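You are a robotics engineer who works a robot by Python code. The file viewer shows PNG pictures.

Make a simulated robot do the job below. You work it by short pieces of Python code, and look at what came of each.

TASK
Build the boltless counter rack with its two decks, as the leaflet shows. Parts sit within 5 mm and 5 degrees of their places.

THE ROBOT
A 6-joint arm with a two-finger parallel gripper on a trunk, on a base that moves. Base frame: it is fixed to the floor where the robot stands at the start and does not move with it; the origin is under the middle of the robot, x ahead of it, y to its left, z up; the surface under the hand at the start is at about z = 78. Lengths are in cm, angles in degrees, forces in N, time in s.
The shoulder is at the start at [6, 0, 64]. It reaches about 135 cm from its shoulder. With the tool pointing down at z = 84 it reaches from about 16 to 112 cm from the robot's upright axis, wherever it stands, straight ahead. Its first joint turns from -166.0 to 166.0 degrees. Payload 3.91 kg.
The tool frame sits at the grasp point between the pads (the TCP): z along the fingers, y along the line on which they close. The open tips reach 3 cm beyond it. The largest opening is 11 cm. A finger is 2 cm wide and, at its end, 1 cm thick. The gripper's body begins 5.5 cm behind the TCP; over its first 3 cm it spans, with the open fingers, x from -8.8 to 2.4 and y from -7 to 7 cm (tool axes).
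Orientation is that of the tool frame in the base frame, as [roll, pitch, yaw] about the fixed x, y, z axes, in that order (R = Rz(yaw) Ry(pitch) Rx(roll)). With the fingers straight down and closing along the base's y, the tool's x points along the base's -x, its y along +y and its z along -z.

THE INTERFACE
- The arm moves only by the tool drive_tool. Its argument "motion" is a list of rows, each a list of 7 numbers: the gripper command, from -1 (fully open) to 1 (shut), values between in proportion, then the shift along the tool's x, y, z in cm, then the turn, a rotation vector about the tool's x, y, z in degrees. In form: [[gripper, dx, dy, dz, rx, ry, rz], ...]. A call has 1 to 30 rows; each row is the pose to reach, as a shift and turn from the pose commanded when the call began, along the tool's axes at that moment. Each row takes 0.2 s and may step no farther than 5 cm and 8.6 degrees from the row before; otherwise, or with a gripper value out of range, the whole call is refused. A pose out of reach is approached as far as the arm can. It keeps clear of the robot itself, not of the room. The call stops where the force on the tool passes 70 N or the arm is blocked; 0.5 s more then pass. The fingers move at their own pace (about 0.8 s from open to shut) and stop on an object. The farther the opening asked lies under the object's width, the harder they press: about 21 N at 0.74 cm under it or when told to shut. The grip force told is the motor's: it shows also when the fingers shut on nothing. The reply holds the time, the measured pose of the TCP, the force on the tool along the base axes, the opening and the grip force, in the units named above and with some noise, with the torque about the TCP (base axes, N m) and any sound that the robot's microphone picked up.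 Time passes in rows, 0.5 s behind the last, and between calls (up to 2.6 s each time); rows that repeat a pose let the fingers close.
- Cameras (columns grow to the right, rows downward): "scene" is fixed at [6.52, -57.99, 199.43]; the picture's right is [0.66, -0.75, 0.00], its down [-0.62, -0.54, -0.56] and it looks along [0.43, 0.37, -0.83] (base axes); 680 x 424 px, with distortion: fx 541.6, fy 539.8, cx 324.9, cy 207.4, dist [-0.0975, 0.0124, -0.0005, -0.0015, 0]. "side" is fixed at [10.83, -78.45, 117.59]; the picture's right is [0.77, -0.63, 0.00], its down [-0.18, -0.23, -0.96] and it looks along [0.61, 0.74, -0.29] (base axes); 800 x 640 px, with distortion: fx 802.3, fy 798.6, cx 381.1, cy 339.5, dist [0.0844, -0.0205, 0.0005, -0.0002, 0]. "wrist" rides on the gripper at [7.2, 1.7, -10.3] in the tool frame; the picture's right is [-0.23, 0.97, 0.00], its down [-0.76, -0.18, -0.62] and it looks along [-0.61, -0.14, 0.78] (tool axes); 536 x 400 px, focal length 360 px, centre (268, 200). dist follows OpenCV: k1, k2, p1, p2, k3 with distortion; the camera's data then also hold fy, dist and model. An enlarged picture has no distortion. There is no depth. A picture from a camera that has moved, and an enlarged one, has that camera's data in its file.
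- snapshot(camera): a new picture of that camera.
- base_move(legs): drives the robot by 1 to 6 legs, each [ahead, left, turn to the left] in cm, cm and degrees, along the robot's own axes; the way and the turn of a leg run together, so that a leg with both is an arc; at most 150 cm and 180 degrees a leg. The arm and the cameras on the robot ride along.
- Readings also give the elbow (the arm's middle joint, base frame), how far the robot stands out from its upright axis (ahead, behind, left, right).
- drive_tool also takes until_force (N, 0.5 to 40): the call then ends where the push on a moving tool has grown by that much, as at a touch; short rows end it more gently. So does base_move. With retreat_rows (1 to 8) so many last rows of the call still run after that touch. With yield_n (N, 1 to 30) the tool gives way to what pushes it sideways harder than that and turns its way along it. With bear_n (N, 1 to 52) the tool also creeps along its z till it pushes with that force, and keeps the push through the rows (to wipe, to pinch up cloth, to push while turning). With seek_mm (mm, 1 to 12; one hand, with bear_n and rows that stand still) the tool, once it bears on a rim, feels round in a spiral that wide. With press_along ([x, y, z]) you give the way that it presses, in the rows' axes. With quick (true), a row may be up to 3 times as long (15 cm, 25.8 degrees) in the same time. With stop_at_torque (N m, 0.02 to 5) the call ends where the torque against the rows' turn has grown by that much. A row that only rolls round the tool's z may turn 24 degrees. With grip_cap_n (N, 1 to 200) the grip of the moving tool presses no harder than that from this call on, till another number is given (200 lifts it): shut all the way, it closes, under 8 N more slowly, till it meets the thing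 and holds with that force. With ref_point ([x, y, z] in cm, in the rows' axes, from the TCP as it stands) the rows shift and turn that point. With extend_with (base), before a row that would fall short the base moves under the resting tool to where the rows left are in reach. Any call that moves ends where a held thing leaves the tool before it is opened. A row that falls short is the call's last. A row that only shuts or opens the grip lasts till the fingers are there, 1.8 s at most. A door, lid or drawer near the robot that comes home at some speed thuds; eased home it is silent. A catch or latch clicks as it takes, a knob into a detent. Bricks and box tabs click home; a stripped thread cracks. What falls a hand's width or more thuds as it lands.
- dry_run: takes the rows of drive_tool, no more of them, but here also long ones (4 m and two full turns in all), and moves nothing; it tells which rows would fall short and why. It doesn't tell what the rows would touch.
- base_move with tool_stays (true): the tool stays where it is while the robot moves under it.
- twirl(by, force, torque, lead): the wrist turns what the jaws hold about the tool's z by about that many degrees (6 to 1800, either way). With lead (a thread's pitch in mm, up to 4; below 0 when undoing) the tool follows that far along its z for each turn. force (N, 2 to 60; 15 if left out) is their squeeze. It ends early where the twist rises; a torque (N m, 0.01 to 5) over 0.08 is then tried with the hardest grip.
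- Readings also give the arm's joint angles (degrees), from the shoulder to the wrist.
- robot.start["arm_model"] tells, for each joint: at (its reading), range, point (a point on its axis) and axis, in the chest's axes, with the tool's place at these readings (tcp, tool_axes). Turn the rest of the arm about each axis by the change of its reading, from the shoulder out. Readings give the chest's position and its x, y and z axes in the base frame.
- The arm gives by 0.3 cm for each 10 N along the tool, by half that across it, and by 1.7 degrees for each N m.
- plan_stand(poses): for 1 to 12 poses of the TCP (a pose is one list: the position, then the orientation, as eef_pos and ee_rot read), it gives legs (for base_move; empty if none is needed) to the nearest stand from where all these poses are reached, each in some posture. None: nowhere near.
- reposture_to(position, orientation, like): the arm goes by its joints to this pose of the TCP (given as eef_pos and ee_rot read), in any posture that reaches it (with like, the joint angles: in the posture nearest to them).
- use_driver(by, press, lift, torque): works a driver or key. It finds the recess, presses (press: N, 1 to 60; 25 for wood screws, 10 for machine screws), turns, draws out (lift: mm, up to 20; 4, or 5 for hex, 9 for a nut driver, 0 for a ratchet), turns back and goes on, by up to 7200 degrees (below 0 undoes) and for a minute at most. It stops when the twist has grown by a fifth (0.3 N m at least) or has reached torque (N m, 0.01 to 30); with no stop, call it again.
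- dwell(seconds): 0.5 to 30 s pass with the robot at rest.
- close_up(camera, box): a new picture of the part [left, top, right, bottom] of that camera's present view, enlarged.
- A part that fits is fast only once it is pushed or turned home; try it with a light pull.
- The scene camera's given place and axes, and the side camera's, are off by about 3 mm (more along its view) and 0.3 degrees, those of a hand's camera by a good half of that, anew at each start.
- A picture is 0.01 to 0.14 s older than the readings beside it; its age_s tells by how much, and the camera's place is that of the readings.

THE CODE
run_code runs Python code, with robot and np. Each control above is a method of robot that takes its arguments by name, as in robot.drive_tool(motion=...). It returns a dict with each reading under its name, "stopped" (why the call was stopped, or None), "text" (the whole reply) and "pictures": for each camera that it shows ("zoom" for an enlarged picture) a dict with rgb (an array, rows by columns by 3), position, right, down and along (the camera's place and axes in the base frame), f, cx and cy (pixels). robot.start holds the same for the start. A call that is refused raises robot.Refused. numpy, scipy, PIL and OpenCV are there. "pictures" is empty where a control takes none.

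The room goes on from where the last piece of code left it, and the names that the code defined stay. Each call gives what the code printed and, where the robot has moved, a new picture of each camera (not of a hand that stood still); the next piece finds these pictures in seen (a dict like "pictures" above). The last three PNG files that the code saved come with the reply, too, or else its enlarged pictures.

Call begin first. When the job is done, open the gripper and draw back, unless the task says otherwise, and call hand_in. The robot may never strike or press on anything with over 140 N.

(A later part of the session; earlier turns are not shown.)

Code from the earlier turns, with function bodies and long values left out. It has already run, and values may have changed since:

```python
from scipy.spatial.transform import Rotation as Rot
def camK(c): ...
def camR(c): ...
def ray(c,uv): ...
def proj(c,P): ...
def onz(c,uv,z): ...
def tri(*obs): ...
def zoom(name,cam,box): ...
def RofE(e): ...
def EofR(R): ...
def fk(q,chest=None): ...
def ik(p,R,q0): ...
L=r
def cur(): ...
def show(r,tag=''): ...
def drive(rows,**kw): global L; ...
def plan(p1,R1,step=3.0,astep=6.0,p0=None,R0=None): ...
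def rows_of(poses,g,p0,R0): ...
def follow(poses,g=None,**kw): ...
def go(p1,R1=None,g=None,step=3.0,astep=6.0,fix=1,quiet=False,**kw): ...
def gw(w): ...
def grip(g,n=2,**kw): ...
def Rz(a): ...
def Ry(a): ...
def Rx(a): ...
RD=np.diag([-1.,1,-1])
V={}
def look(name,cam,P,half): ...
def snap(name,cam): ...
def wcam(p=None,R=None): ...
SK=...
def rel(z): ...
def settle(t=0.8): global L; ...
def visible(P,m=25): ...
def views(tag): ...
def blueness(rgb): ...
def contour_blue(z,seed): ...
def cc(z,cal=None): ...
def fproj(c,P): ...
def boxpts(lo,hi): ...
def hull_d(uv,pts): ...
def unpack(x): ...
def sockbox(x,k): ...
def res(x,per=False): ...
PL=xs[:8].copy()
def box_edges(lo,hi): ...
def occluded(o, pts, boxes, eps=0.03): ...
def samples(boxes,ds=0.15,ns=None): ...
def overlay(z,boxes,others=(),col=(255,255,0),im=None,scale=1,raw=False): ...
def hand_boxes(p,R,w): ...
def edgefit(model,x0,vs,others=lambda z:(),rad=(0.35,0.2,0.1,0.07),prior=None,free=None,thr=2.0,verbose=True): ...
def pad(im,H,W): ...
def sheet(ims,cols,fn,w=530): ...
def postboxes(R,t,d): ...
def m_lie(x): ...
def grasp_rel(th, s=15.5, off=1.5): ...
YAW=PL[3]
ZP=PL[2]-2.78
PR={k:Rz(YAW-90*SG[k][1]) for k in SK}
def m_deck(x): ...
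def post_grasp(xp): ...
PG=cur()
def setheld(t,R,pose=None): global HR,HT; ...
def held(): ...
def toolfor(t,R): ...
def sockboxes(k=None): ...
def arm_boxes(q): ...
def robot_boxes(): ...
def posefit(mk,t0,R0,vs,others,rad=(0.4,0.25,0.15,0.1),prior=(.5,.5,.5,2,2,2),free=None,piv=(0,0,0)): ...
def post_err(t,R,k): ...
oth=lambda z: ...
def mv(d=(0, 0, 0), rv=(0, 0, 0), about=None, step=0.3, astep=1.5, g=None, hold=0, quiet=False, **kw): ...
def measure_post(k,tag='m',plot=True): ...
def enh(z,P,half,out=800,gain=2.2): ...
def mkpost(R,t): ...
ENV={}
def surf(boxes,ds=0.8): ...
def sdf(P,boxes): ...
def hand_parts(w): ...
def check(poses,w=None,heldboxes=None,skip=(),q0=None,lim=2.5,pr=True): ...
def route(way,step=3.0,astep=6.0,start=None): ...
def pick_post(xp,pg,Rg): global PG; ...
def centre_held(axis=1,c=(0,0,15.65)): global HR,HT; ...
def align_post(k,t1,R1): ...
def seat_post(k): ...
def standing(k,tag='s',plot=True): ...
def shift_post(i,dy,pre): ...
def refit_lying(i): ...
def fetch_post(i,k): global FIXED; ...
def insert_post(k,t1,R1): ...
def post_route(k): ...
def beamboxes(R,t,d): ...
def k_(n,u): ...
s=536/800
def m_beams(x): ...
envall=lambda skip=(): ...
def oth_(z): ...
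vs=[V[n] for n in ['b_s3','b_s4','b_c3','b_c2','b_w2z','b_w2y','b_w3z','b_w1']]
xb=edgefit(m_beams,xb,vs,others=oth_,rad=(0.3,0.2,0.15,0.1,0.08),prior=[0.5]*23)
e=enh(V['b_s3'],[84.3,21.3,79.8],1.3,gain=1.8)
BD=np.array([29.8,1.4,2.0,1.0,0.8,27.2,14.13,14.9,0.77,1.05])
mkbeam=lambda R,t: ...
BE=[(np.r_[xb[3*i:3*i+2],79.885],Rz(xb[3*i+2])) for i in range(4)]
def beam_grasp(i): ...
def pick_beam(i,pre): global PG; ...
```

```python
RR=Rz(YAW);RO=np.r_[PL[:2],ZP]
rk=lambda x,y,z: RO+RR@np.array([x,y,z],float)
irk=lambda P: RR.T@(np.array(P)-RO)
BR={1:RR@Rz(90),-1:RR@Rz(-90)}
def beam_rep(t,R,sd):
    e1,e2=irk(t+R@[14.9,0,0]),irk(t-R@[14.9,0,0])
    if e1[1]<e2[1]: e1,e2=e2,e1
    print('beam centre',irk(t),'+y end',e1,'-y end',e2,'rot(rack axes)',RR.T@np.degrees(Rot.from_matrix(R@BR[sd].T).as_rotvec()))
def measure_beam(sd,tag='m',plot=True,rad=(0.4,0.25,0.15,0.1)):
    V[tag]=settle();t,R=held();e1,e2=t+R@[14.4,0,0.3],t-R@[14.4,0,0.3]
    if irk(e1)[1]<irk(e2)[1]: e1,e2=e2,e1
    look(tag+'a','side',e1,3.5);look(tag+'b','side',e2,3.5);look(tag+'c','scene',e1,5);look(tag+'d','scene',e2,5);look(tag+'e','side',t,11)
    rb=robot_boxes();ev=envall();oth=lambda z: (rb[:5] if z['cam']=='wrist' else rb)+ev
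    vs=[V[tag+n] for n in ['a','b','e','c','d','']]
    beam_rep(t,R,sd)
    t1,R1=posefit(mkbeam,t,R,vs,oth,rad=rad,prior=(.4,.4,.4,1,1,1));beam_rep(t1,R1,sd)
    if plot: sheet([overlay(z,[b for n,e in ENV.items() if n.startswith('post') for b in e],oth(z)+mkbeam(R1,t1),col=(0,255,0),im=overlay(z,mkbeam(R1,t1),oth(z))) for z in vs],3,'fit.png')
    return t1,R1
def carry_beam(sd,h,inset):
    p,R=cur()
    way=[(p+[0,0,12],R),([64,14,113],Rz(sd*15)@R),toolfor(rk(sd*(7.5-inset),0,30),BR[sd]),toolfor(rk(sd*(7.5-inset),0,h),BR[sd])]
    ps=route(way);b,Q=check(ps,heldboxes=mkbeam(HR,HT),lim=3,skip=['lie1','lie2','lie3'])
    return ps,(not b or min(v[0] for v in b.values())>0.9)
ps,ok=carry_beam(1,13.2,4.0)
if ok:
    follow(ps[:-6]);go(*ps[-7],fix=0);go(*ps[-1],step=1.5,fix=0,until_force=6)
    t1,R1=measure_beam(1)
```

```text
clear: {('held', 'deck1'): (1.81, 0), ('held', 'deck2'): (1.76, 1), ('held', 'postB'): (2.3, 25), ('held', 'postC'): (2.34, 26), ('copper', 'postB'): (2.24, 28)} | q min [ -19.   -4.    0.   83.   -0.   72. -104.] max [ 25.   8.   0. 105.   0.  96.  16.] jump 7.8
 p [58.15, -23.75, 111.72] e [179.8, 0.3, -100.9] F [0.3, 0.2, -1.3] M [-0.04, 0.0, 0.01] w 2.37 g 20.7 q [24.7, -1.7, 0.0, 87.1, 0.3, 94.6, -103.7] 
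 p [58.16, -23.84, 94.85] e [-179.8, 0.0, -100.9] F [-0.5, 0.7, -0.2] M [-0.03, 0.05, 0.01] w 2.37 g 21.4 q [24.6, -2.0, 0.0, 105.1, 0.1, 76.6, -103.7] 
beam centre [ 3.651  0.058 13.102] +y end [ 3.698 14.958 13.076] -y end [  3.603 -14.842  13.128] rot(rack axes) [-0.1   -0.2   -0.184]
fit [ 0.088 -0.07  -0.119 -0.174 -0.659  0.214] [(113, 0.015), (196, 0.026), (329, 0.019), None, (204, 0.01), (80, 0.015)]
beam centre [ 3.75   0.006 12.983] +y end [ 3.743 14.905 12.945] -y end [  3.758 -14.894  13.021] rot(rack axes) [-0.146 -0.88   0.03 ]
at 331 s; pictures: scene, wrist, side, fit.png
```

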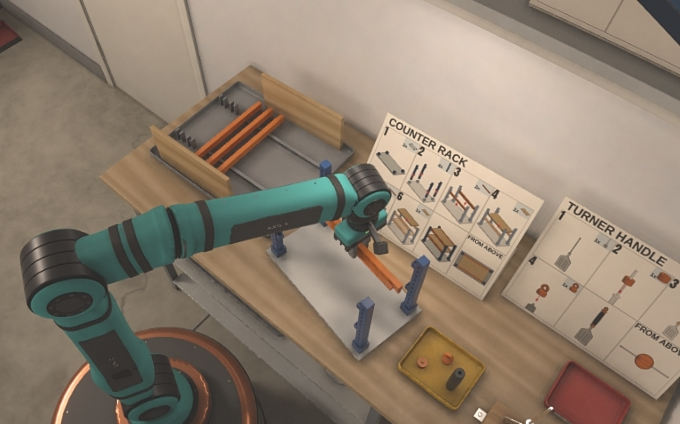

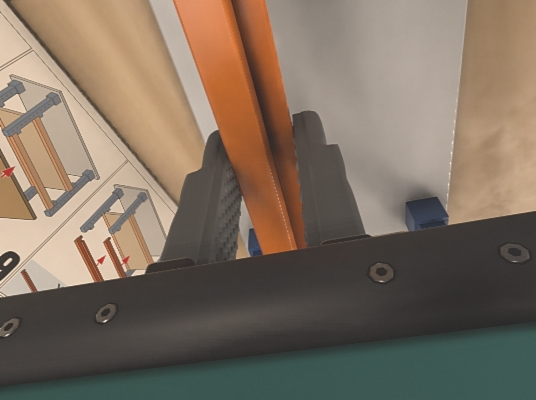

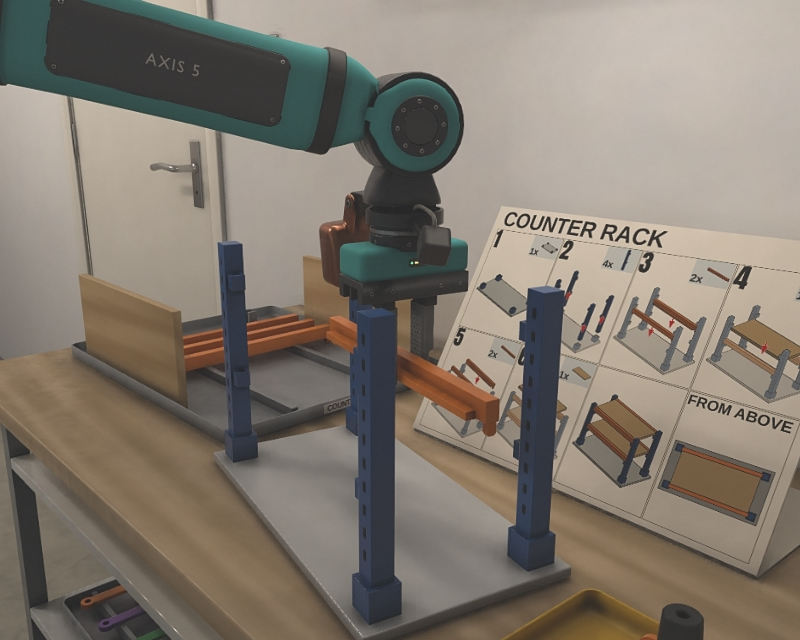

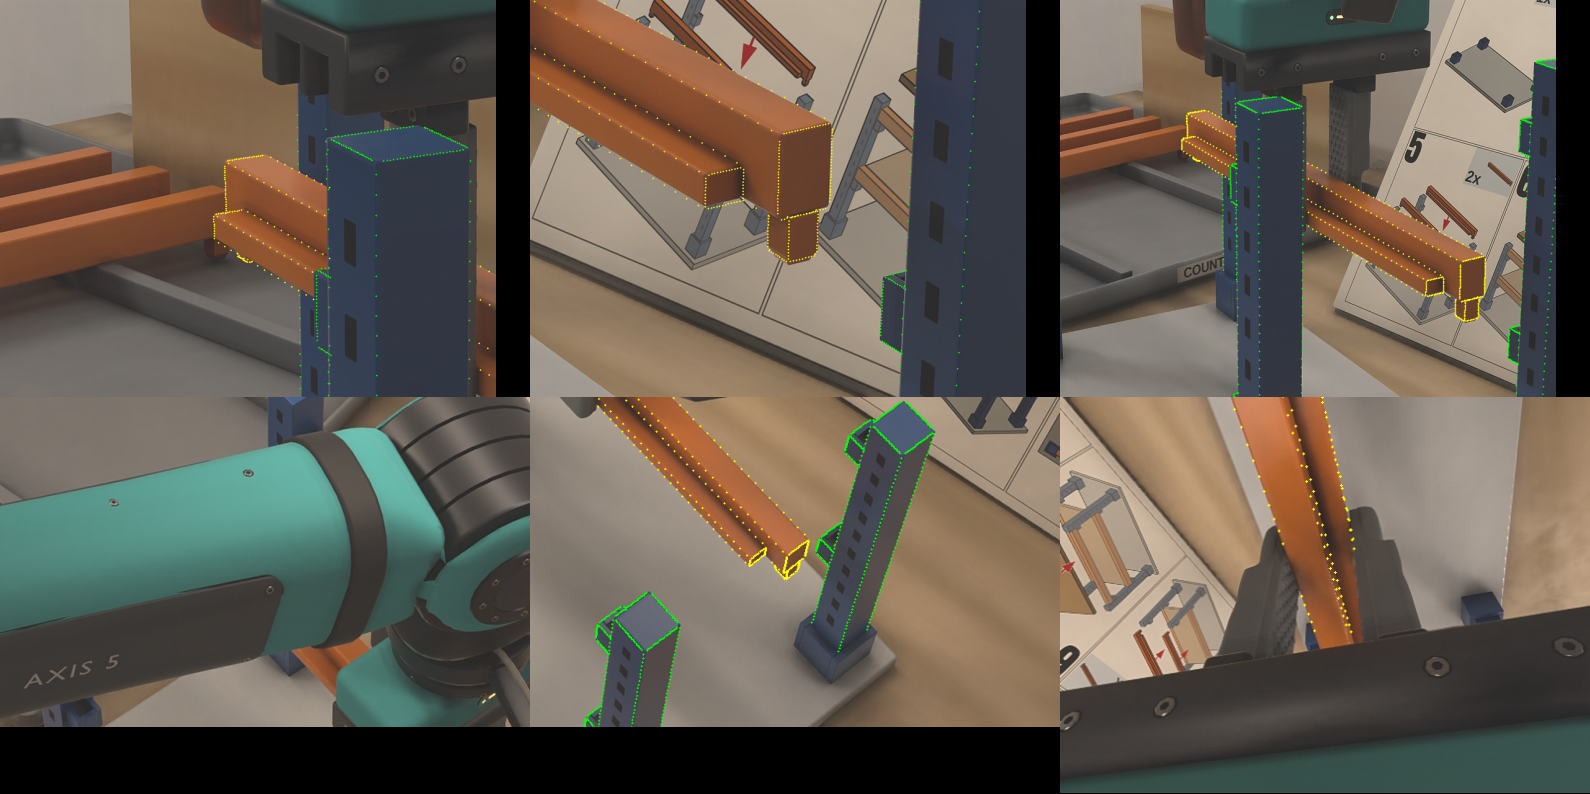

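```python
setheld(t1,R1)
BT=[t1,R1]
def bmove(t,R,step=0.3,**kw):
    # move the held part from its tracked pose BT to (t,R)
    t0,R0=BT
    r=mv(t-t0,np.degrees(Rot.from_matrix(R@R0.T).as_rotvec()),about=t0,step=step,astep=kw.pop('astep',0.6),**kw)
    BT[:]=[t,R] if not r['stopped'] else list(held())
    return r
def enter_beam(sd,h):
    for cx,cy,a in [(6.0,-0.3,-5.8),(6.35,0.15,-4.4),(7.5,0.15,0),(7.5,0,0)]:
        r=bmove(rk(sd*cx,cy,h),Rz(sd*a)@BR[sd],until_force=3.5,hold=1)
        beam_rep(*held(),sd)
        if r['stopped']: return False
    return True
ok=enter_beam(1,13.0)
t1,R1=measure_beam(1)
```

```text
p [60.23, -24.53, 94.9] e [179.7, 0.0, -106.5] F [0.1, 0.8, -1.4] M [-0.02, -0.02, -0.02] w 2.37 g 20.9 q [24.4, 0.2, 0.0, 102.6, 0.0, 77.3, -97.9] 
beam centre [ 6.037 -0.345 13.028] +y end [ 7.457 14.487 12.99 ] -y end [  4.616 -15.177  13.066] rot(rack axes) [-0.162 -0.372 -5.47 ]
 p [60.6, -24.12, 94.97] e [179.5, -0.1, -105.1] F [-0.2, 0.2, -1.0] M [-0.03, 0.01, 0.01] w 2.37 g 21.1 q [23.8, 0.5, 0.0, 102.3, -0.1, 77.5, -98.7] 
beam centre [ 6.28   0.141 13.093] +y end [ 7.337 15.003 13.03 ] -y end [  5.222 -14.722  13.157] rot(rack axes) [-0.25  -0.171 -4.069]
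 p [61.79, -24.47, 94.9] e [179.9, -0.1, -101.0] F [0.1, -0.5, -1.3] M [-0.01, 0.01, 0.01] w 2.37 g 21.0 q [23.7, 1.6, 0.0, 101.0, 0.0, 77.4, -102.8] 
beam centre [ 7.43   0.065 13.028] +y end [ 7.423 14.965 12.964] -y end [  7.438 -14.835  13.091] rot(rack axes) [-0.245 -0.579  0.031]
 p [61.9, -24.7, 94.84] e [179.9, -0.1, -101.0] F [0.3, 0.5, -0.6] M [-0.04, -0.01, -0.01] w 2.37 g 21.4 q [23.8, 1.7, 0.0, 101.0, 0.0, 77.3, -102.9] 
beam centre [ 7.582 -0.14  12.968] +y end [ 7.574 14.76  12.904] -y end [  7.589 -15.04   13.031] rot(rack axes) [-0.245 -0.579  0.031]
beam centre [ 7.583 -0.15  12.968] +y end [ 7.576 14.75  12.904] -y end [  7.591 -15.05   13.031] rot(rack axes) [-0.245 -0.579  0.031]
fit [ 0.037  0.074  0.02   0.09  -0.133  0.002] [(35, 0.054), (112, 0.029), (193, 0.017), None, (140, 0.014), (78, 0.01)]
beam centre [ 7.606 -0.07  12.988] +y end [ 7.598 14.83  12.954] -y end [  7.614 -14.97   13.022] rot(rack axes) [-0.131 -0.693  0.032]
at 338 s; pictures: scene, wrist, side, fit.png
```

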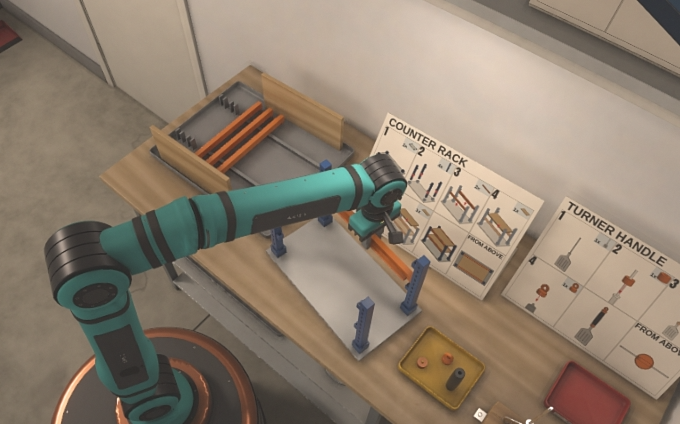

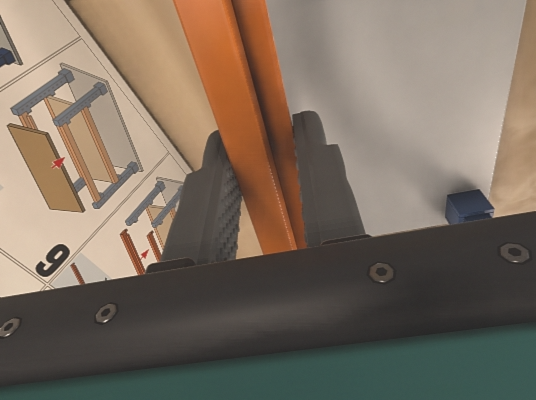

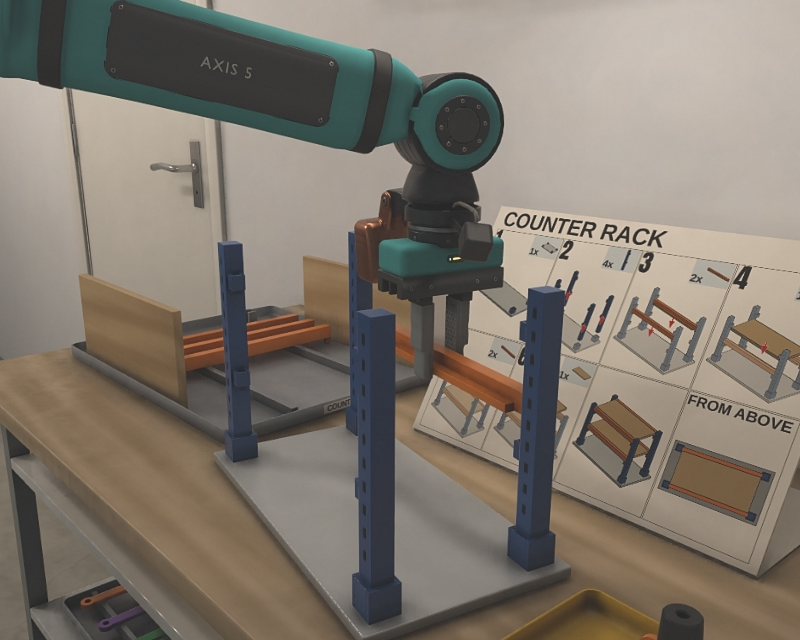

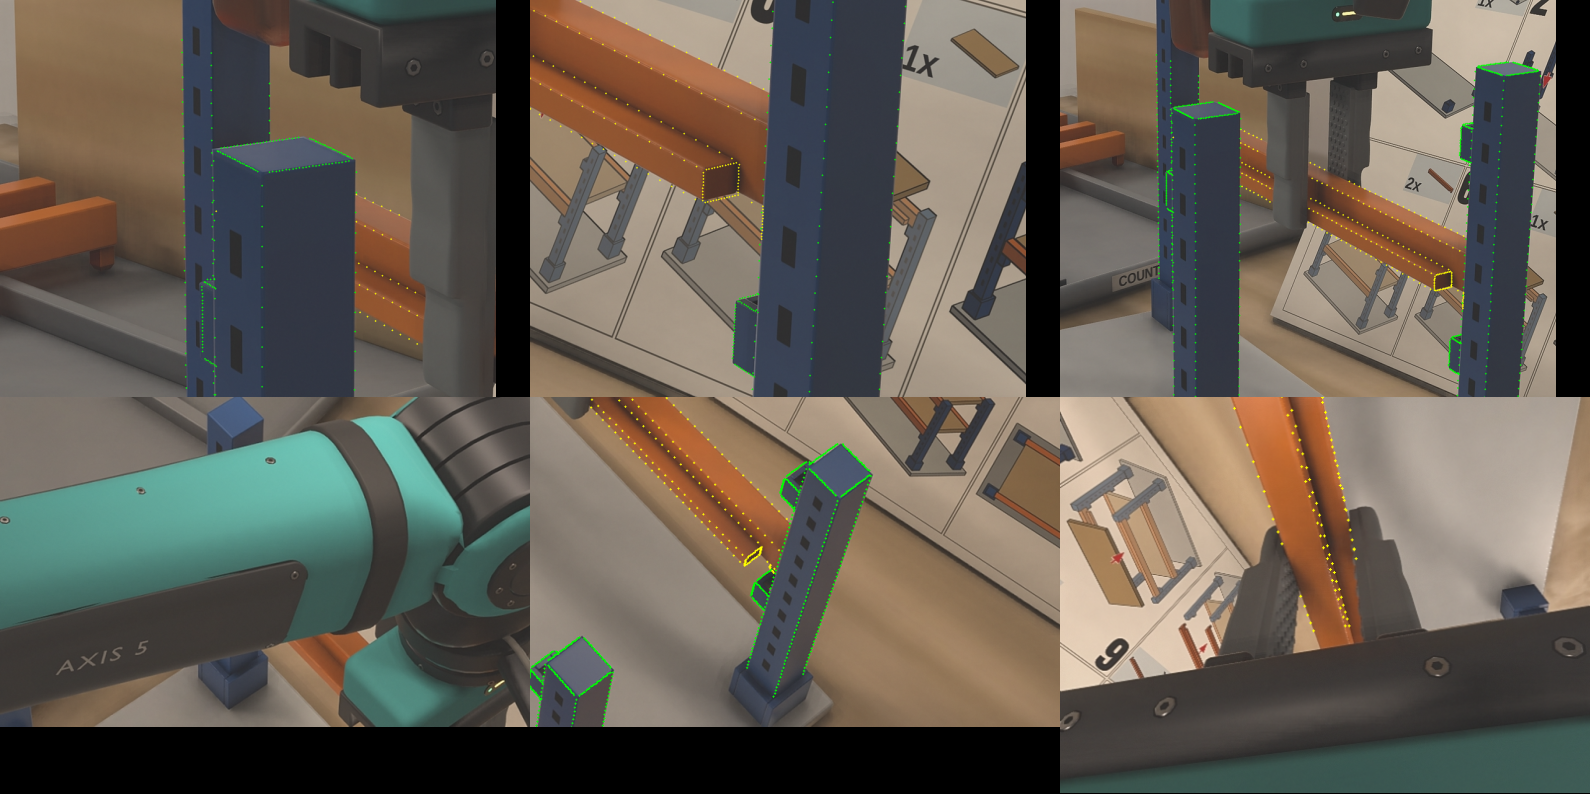

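```python
setheld(t1,R1);BT=[t1,R1]
bmove(rk(7.5,0,12.1),BR[1],step=0.2,hold=1,until_force=3.5)
t1,R1=measure_beam(1,plot=False);setheld(t1,R1);BT=[t1,R1]
bmove(rk(7.5,0,11.95),BR[1],step=0.2,hold=1,until_force=3.5)
r=mv([0,0,-2.0],step=0.12,until_force=4)
settle();show(L)
t1,R1=measure_beam(1)
```

```text
p [61.78, -24.57, 94.03] e [179.3, 0.3, -100.9] F [-1.5, -0.2, -1.8] M [-0.03, -0.02, 0.02] w 2.37 g 21.2 q [23.9, 1.9, 0.0, 101.6, 0.2, 77.0, -103.1] 
beam centre [ 7.432  0.064 12.182] +y end [ 7.398 14.964 12.253] -y end [  7.466 -14.836  12.112] rot(rack axes) [ 0.271 -0.094  0.131]
fit [ 0.094 -0.104 -0.042 -0.234  0.005 -0.339] [(37, 0.043), (119, 0.024), (195, 0.019), None, (151, 0.024), (78, 0.01)]
beam centre [ 7.544 -0.02  12.14 ] +y end [ 7.598 14.88  12.15 ] -y end [  7.49  -14.92   12.129] rot(rack axes) [ 0.04  -0.133 -0.207]
 p [61.83, -24.6, 93.75] e [178.7, 0.3, -100.4] F [0.1, -0.1, -1.3] M [-0.02, 0.02, -0.04] w 2.37 g 21.2 q [23.8, 2.2, 0.0, 101.6, 0.0, 77.5, -103.3] 
 p [61.66, -24.42, 93.02] e [178.8, 0.8, -100.6] F [0.3, -2.0, -2.3] M [0.09, -0.08, -0.04] w 2.37 g 21.1 q [23.9, 2.2, 0.0, 102.3, 0.5, 76.6, -103.6] STOP stopped in row 9: the force on the tool changed by as much as was asked; the commanded pose now lies on the row's line, as far along as the tool got
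 p [61.63, -24.41, 93.02] e [178.9, 0.8, -100.6] F [-0.1, -1.2, -1.42] M [0.06, 0.02, -0.02] w 2.37 g 21.0 q [23.9, 2.1, 0.0, 102.4, 0.5, 76.5, -103.5] 
beam centre [ 7.341  0.136 11.148] +y end [ 7.316 15.035 11.288] -y end [  7.365 -14.764  11.008] rot(rack axes) [0.539 0.268 0.096]
fit [ 0.178 -0.098  0.041  0.562 -0.573 -0.332] [(31, 0.038), (112, 0.038), (186, 0.023), None, (152, 0.025), (77, 0.03)]
beam centre [ 7.533  0.073 11.189] +y end [ 7.593 14.97  11.5  ] -y end [  7.473 -14.824  10.877] rot(rack axes) [ 1.199 -0.191 -0.233]
at 345 s; pictures: scene, wrist, side, fit.png
```

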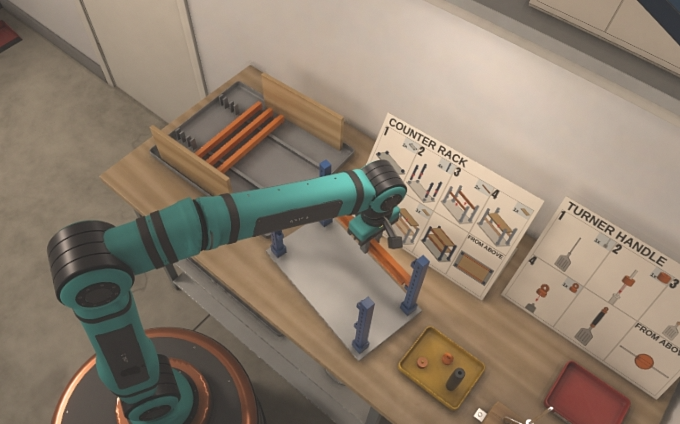

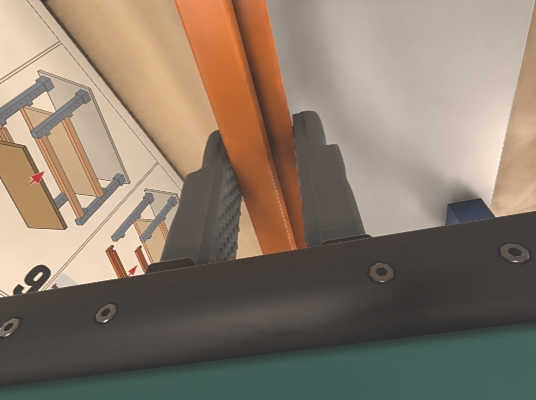

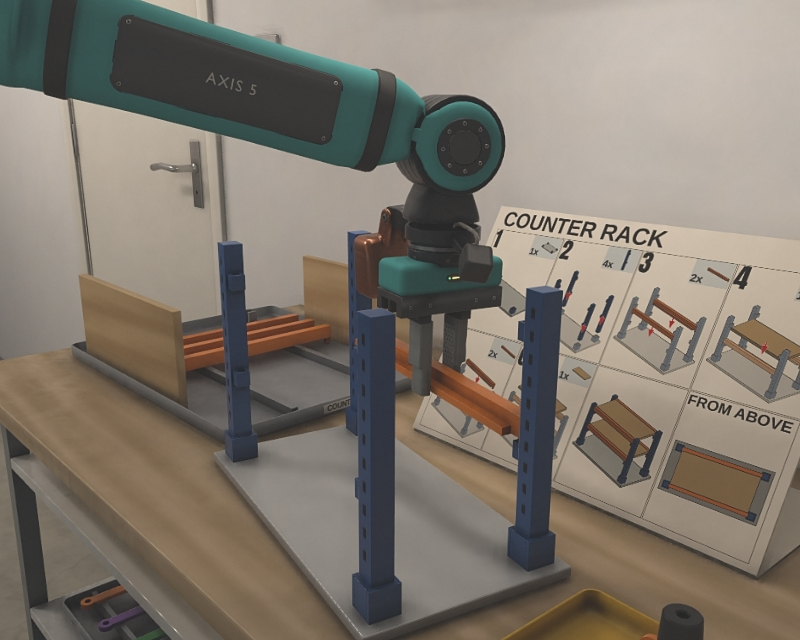

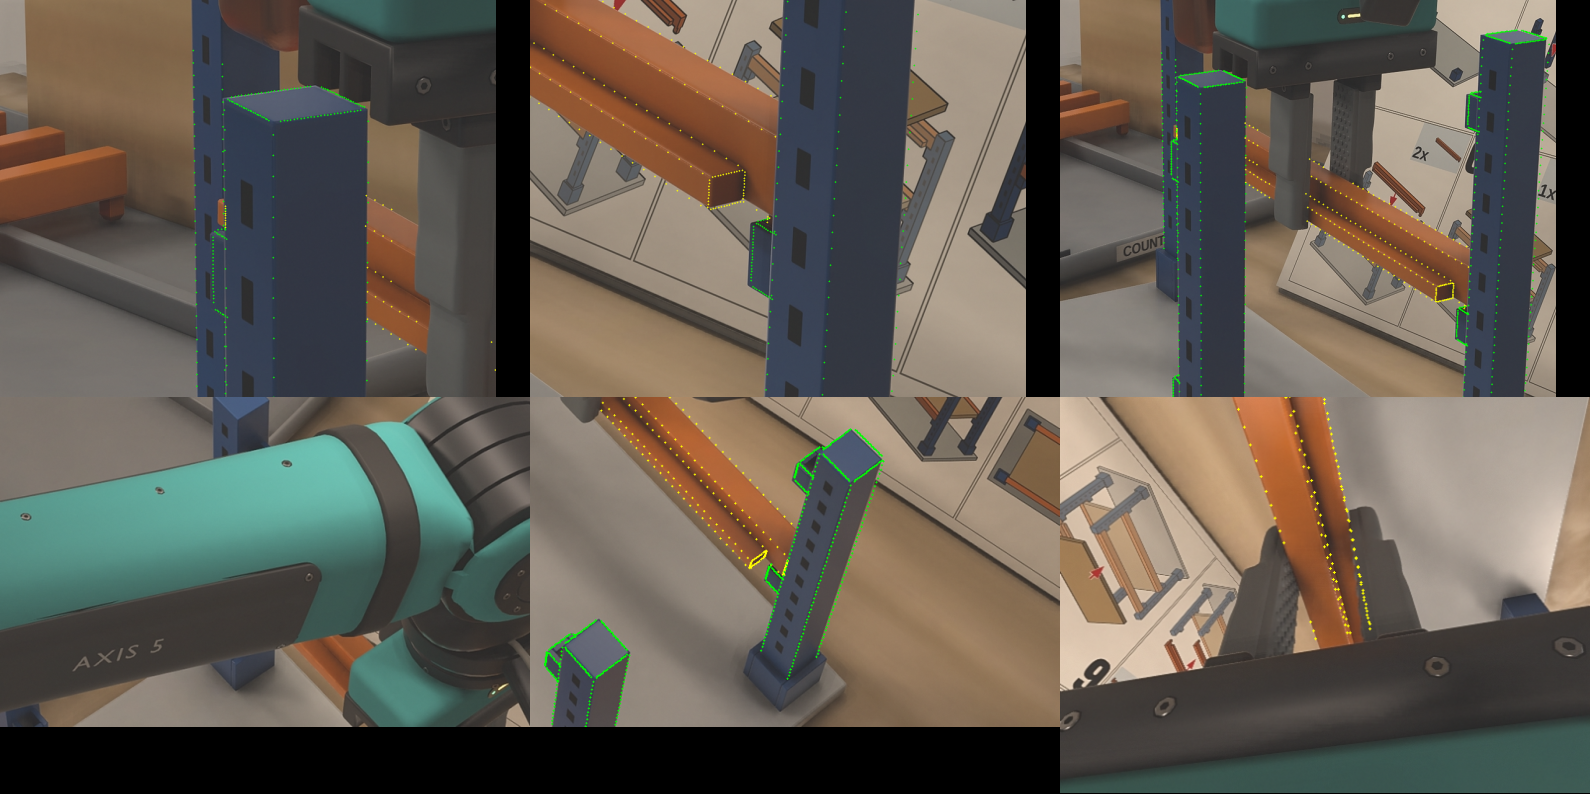

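```python
setheld(t1,R1);BT=[t1,R1]
def lean(k,tag='s'):
    t=np.r_[SK[k][:2],ZP]
    look(tag+'b','side',t+[0,0,12],13);look(tag+'a','side',t+[0,0,21],4);look(tag+'c','scene',t+[0,0,21],5);look(tag+'d','scene',t+[0,0,10],9)
    rb=hand_boxes(*cur(),L['gripper_width']);fx=envall(['post'+k])
    vs=[V[tag+n] for n in 'bacd']
    q=L['joint angles'];pts=fk(q)[2];d=pts[5]-pts[3];l=np.linalg.norm(d);zz=d/l;xx=np.cross([0,0,1.],zz);xx/=np.linalg.norm(xx)
    ab=[([-4.6,-4.6,0],[4.6,4.6,l+5],np.c_[xx,np.cross(zz,xx),zz],pts[3])]
    t1,R1=posefit(mkpost,t,PR[k],vs,lambda z: rb+fx+ab,prior=(.03,.03,.03,2,2,1))
    print(k,'top offset (rack axes)',RR.T@(t1+R1@[0,0,24]-t-[0,0,24]),'yaw',np.degrees(Rot.from_matrix(R1@PR[k].T).as_rotvec())[2])
    return [overlay(z,mkpost(R1,t1),rb+fx+ab) for z in vs[1:3]]
ims=lean('B')+lean('C')
e=enh(V['ma'],rk(7.5,14.5,11),2.0);e2=enh(V['mb'],rk(7.5,-14.5,11),2.0)
sheet(ims+[e['rgb'],e2['rgb']],3,'fit.png')
```

```text
fit [ 0.003 -0.001  0.015 -0.039 -0.058 -0.434] [(77, 0.015), (19, 0.01), (38, 0.002), (12, 0.018)]
B top offset (rack axes) [-0.024  0.011  0.015] yaw -0.43408116372700795
fit [ 0.    -0.011  0.043 -0.07  -0.165  0.648] [(261, 0.018), (126, 0.013), (260, 0.01), (275, 0.018)]
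C top offset (rack axes) [-0.071  0.005  0.043] yaw 0.6483843605151038
at 345 s; pictures: fit.png
```

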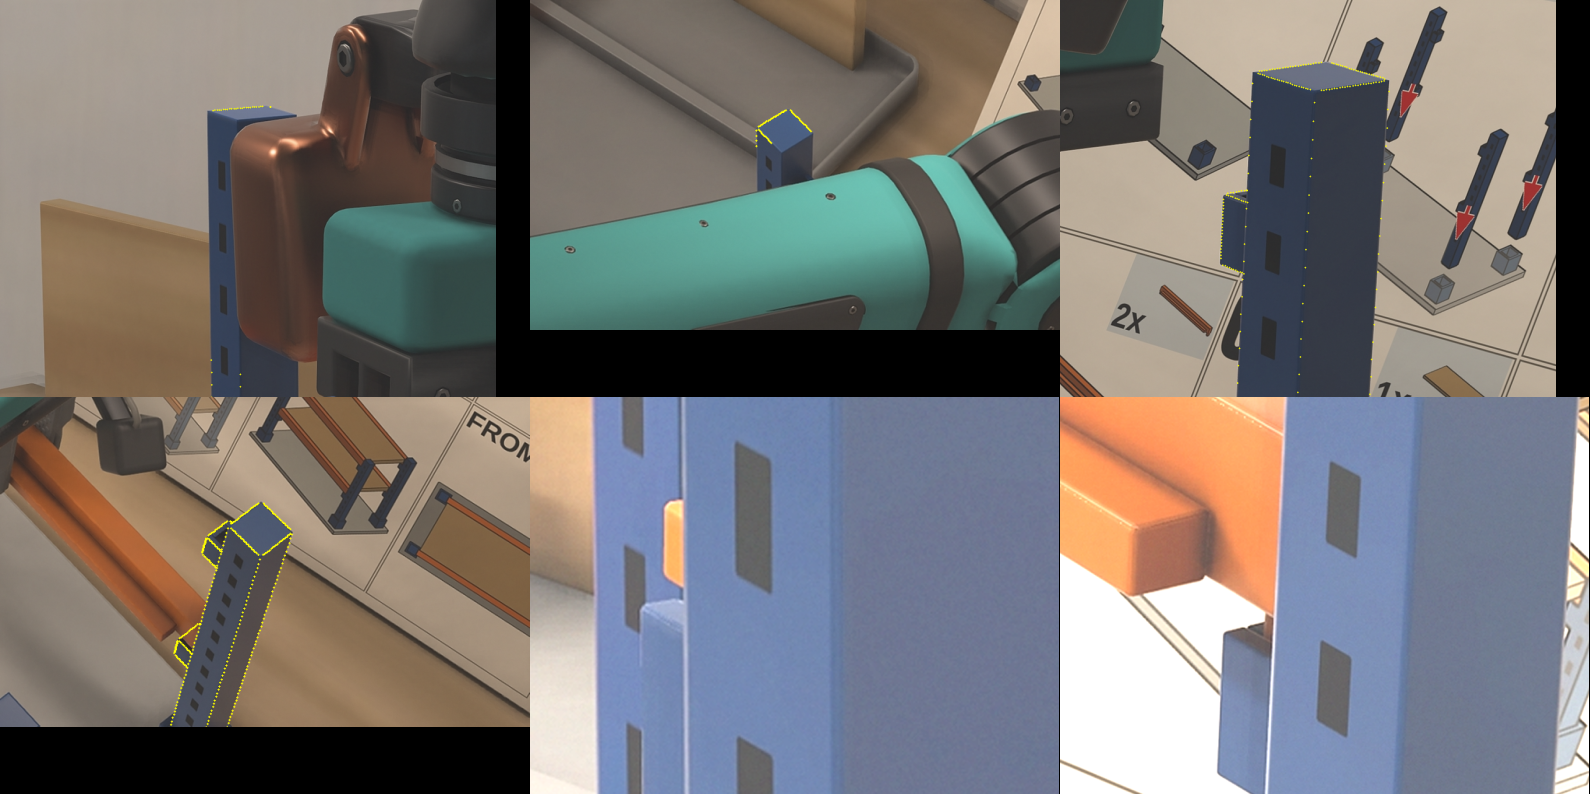

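```python
def ony(c,uv,y):
    o,v=ray(c,uv);o=irk(o);v=RR.T@v;return o+v*(y-o[1])/v[1]
e=enh(V['ma'],rk(5.8,13.6,11.6),1.0,gain=1.6);e2=enh(V['mb'],rk(6.4,-13.8,10.9),1.4,gain=1.6)
ev=envall()
sheet([e['rgb'],overlay(e,mkbeam(R1,t1),ev),e2['rgb'],overlay(e2,mkbeam(R1,t1),ev)],2,'fit.png',800)
for i in range(3): r=robot.dwell(seconds=2);show(r)
```

```text
p [61.63, -24.4, 93.04] e [178.9, 0.7, -100.6] F [0.0, -1.28, -1.68] M [0.09, -0.02, 0.0] w 2.37 g 21.0 q [23.9, 2.1, 0.0, 102.4, 0.4, 76.5, -103.5] 
 p [61.63, -24.4, 93.06] e [178.8, 0.5, -100.6] F [0.01, -0.86, -0.95] M [-0.06, 0.02, -0.05] w 2.37 g 21.3 q [23.9, 2.1, 0.0, 102.4, 0.3, 76.5, -103.5] 
 p [61.63, -24.39, 93.06] e [178.8, 0.5, -100.6] F [0.12, -0.65, -0.72] M [-0.14, 0.03, -0.01] w 2.37 g 21.0 q [23.9, 2.1, 0.0, 102.4, 0.3, 76.5, -103.5]
at 351 s; pictures: scene, wrist, side, fit.png
```

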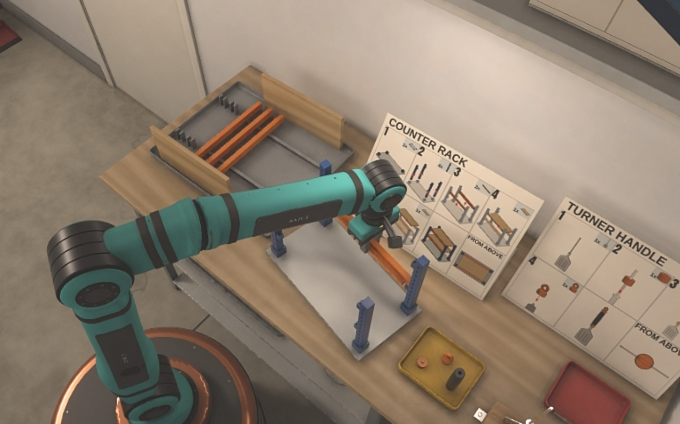

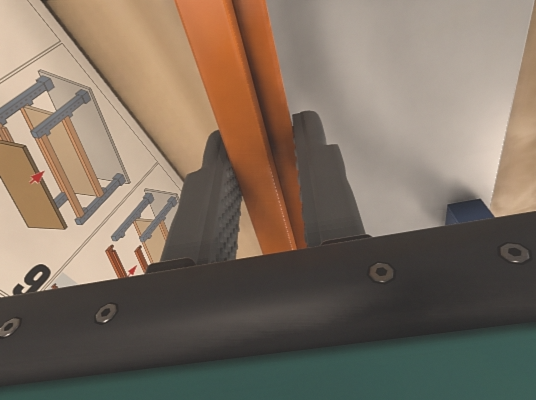

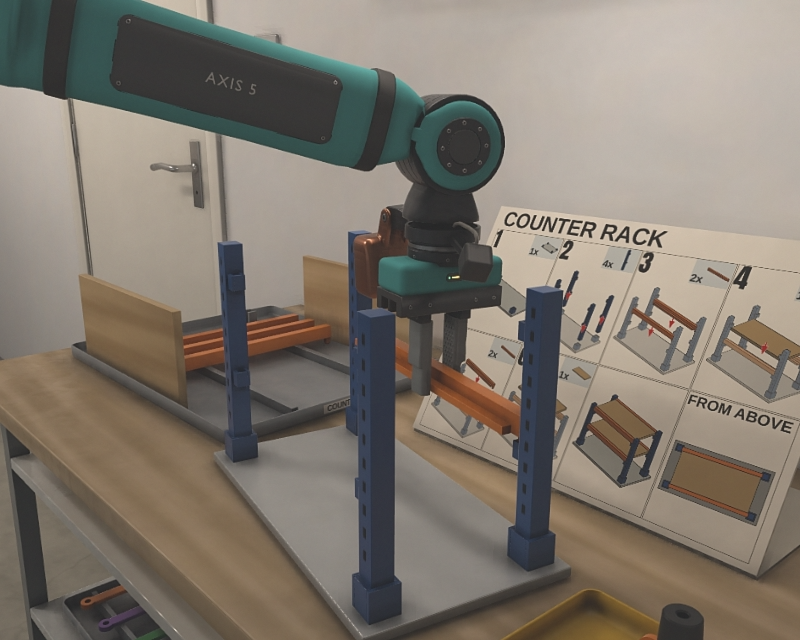

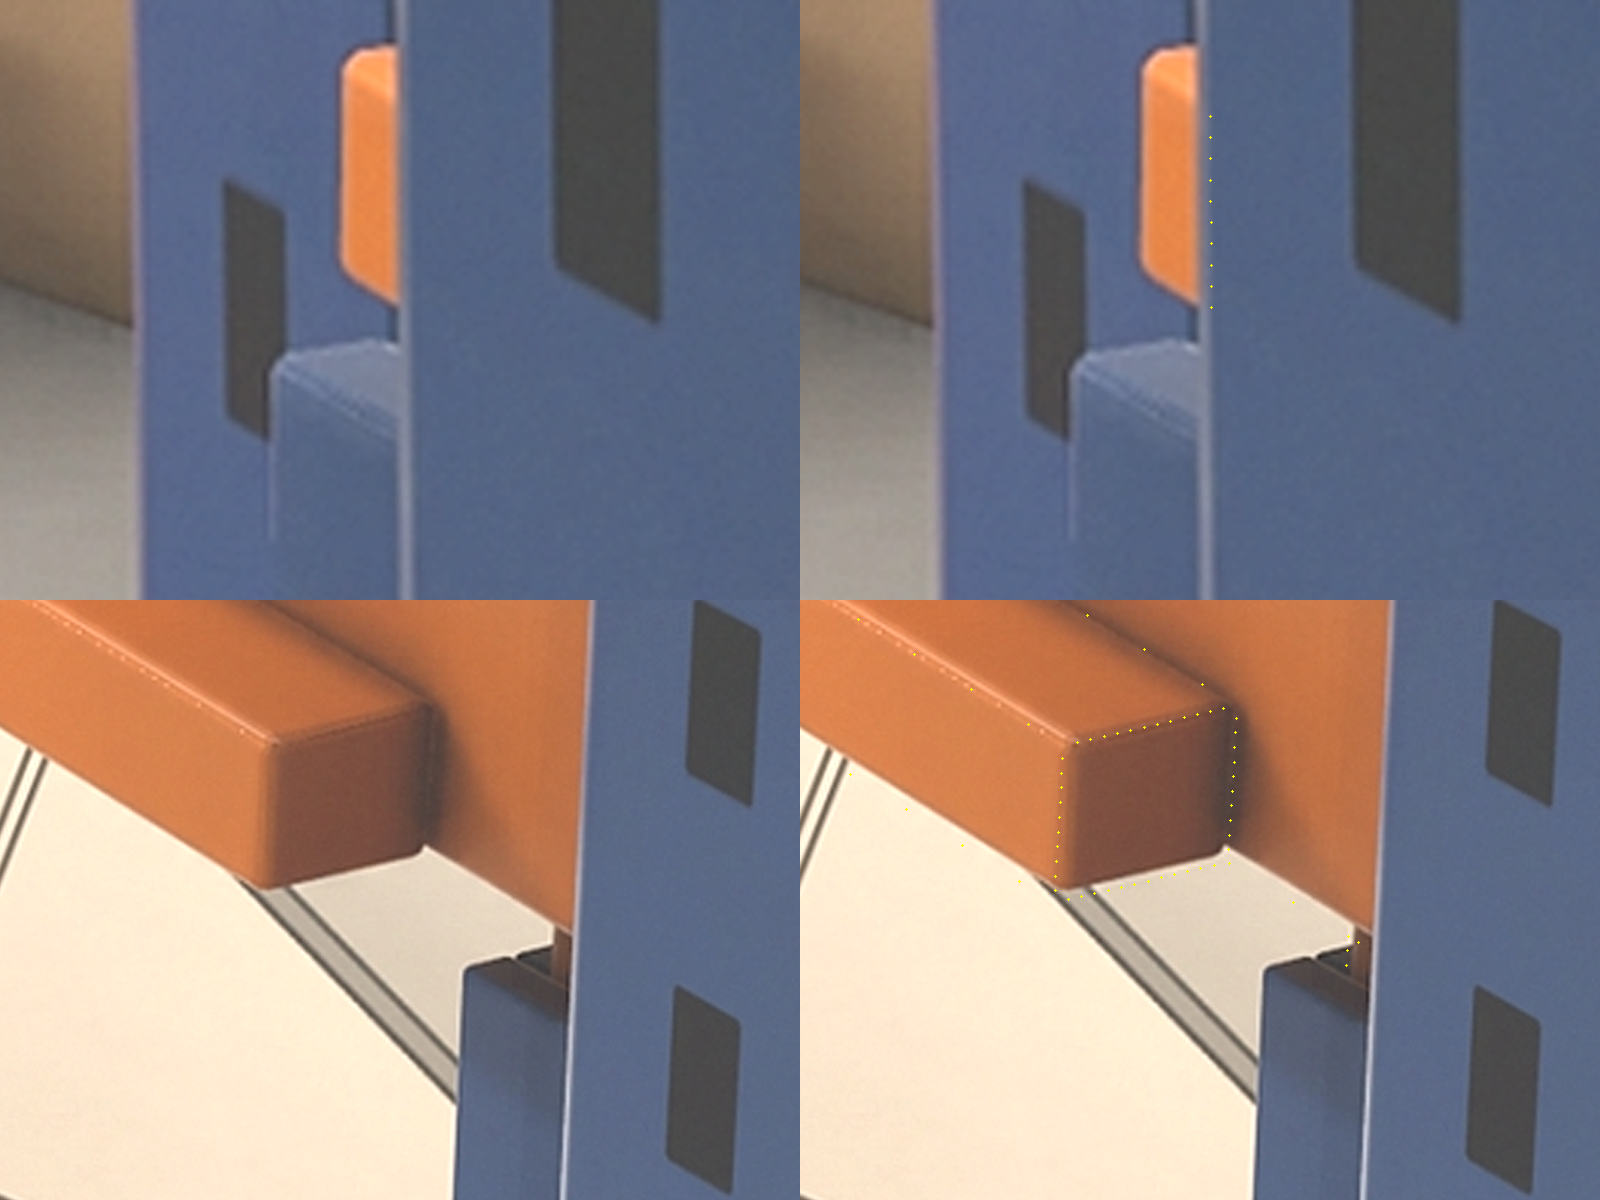

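```python
c=cc(e);print(ony(c,(341,268),13.65),ony(c,(341,62),13.65))
piv=rk(7.5,-14.5,10.7)
mv(RR@[0,-0.05,0.08],RR@[0.15,0,-0.40],about=piv,hold=1)
settle();look('ma','side',rk(7.5,14.5,11),3.5);e=enh(V['ma'],rk(5.8,13.6,11.6),1.0,gain=1.6)
r=mv([0,0,0],RR@[-1.3,0,0],about=piv,step=0.06,astep=0.15,until_force=3)
settle();show(L);look('ma2','side',rk(7.5,14.5,11),3.5);e2=enh(V['ma2'],rk(5.8,13.6,11.6),1.0,gain=1.6)
t1,R1=measure_beam(1,plot=False)
sheet([e['rgb'],e2['rgb'],enh(V['mb'],rk(6.4,-13.8,10.9),1.4,gain=1.6)['rgb']],3,'fit.png')
```

```text
[ 5.615 13.65  11.717] [ 5.622 13.65  12.432]
 p [61.82, -24.57, 93.11] e [178.9, 0.6, -100.7] F [1.1, 0.8, -0.6] M [-0.03, 0.01, -0.01] w 2.37 g 20.9 q [23.9, 2.3, 0.0, 102.2, 0.3, 76.6, -103.1] 
 p [61.87, -24.68, 92.91] e [178.9, -0.7, -100.9] F [0.4, -0.2, -0.5] M [-0.01, -0.02, -0.06] w 2.37 g 20.6 q [23.5, 2.2, 0.0, 102.5, -0.9, 76.0, -102.3] 
 p [61.86, -24.69, 92.89] e [179.0, -0.7, -101.0] F [0.38, 0.14, -1.5] M [-0.05, 0.04, 0.02] w 2.37 g 21.5 q [23.5, 2.1, 0.0, 102.6, -0.9, 76.0, -102.3] 
beam centre [ 7.816 -0.234 11.014] +y end [ 7.98  14.665 10.936] -y end [  7.652 -15.133  11.092] rot(rack axes) [-0.302 -0.299 -0.629]
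fit [-0.317  0.24   0.082  0.4   -0.204  0.551] [(43, 0.031), (107, 0.037), (192, 0.033), None, (132, 0.013), (75, 0.01)]
beam centre [ 7.46  -0.058 11.096] +y end [ 7.481 14.842 11.13 ] -y end [  7.439 -14.958  11.062] rot(rack axes) [ 0.131 -0.423 -0.08 ]
at 356 s; pictures: scene, wrist, side, fit.png
```

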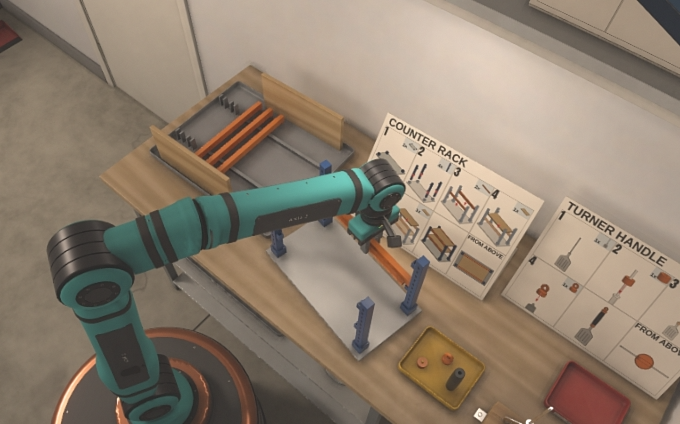

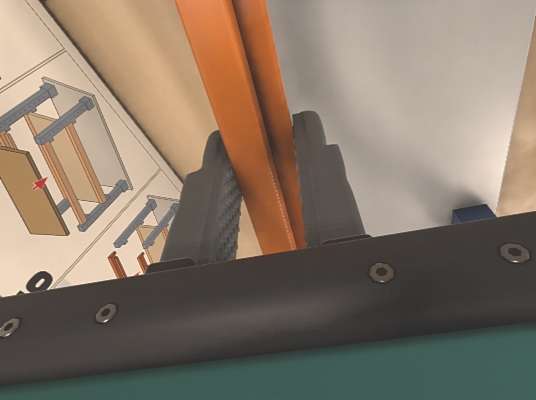

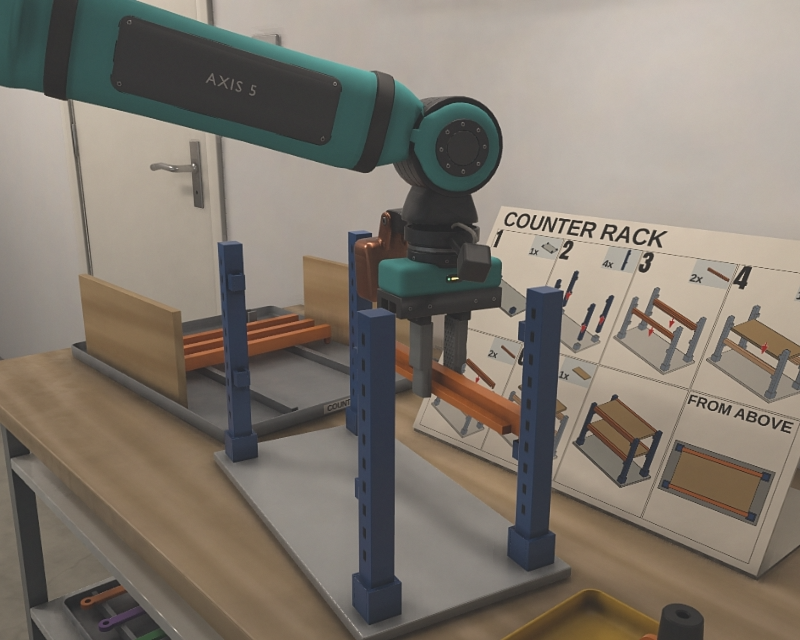

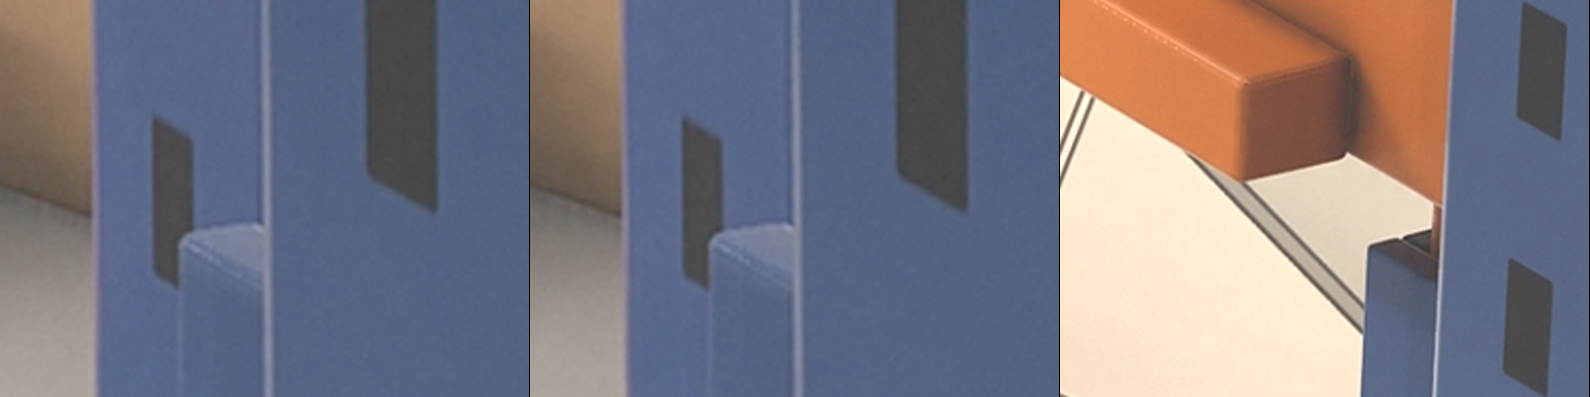

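```python
setheld(t1,R1)
r=mv([0,0,-1.1],step=0.1,until_force=9)
settle();show(L)
t1,R1=measure_beam(1)
```

```text
p [61.99, -24.44, 92.28] e [179.0, -0.9, -101.0] F [-1.0, 1.1, -0.5] M [-0.1, 0.03, -0.01] w 2.37 g 21.0 q [23.4, 2.3, 0.0, 103.0, -1.1, 75.4, -102.1] STOP stopped in row 11: the force on the tool changed by as much as was asked; the commanded pose now lies on the row's line, as far along as the tool got
 p [61.98, -24.45, 92.29] e [179.0, -0.8, -101.0] F [-0.07, 0.2, -1.13] M [-0.06, 0.05, 0.0] w 2.37 g 20.7 q [23.4, 2.3, 0.0, 103.0, -1.0, 75.4, -102.2] 
beam centre [ 7.553  0.2   10.493] +y end [ 7.573 15.1   10.502] -y end [  7.532 -14.7    10.485] rot(rack axes) [ 0.031 -0.423 -0.08 ]
fit [-0.062 -0.224  0.055  0.066  0.181  0.026] [(34, 0.033), (110, 0.036), (193, 0.038), None, (137, 0.011), (84, 0.012)]
beam centre [ 7.533 -0.031 10.548] +y end [ 7.547 14.869 10.564] -y end [  7.519 -14.931  10.532] rot(rack axes) [ 0.062 -0.233 -0.054]
at 360 s; pictures: scene, wrist, side, fit.png
```

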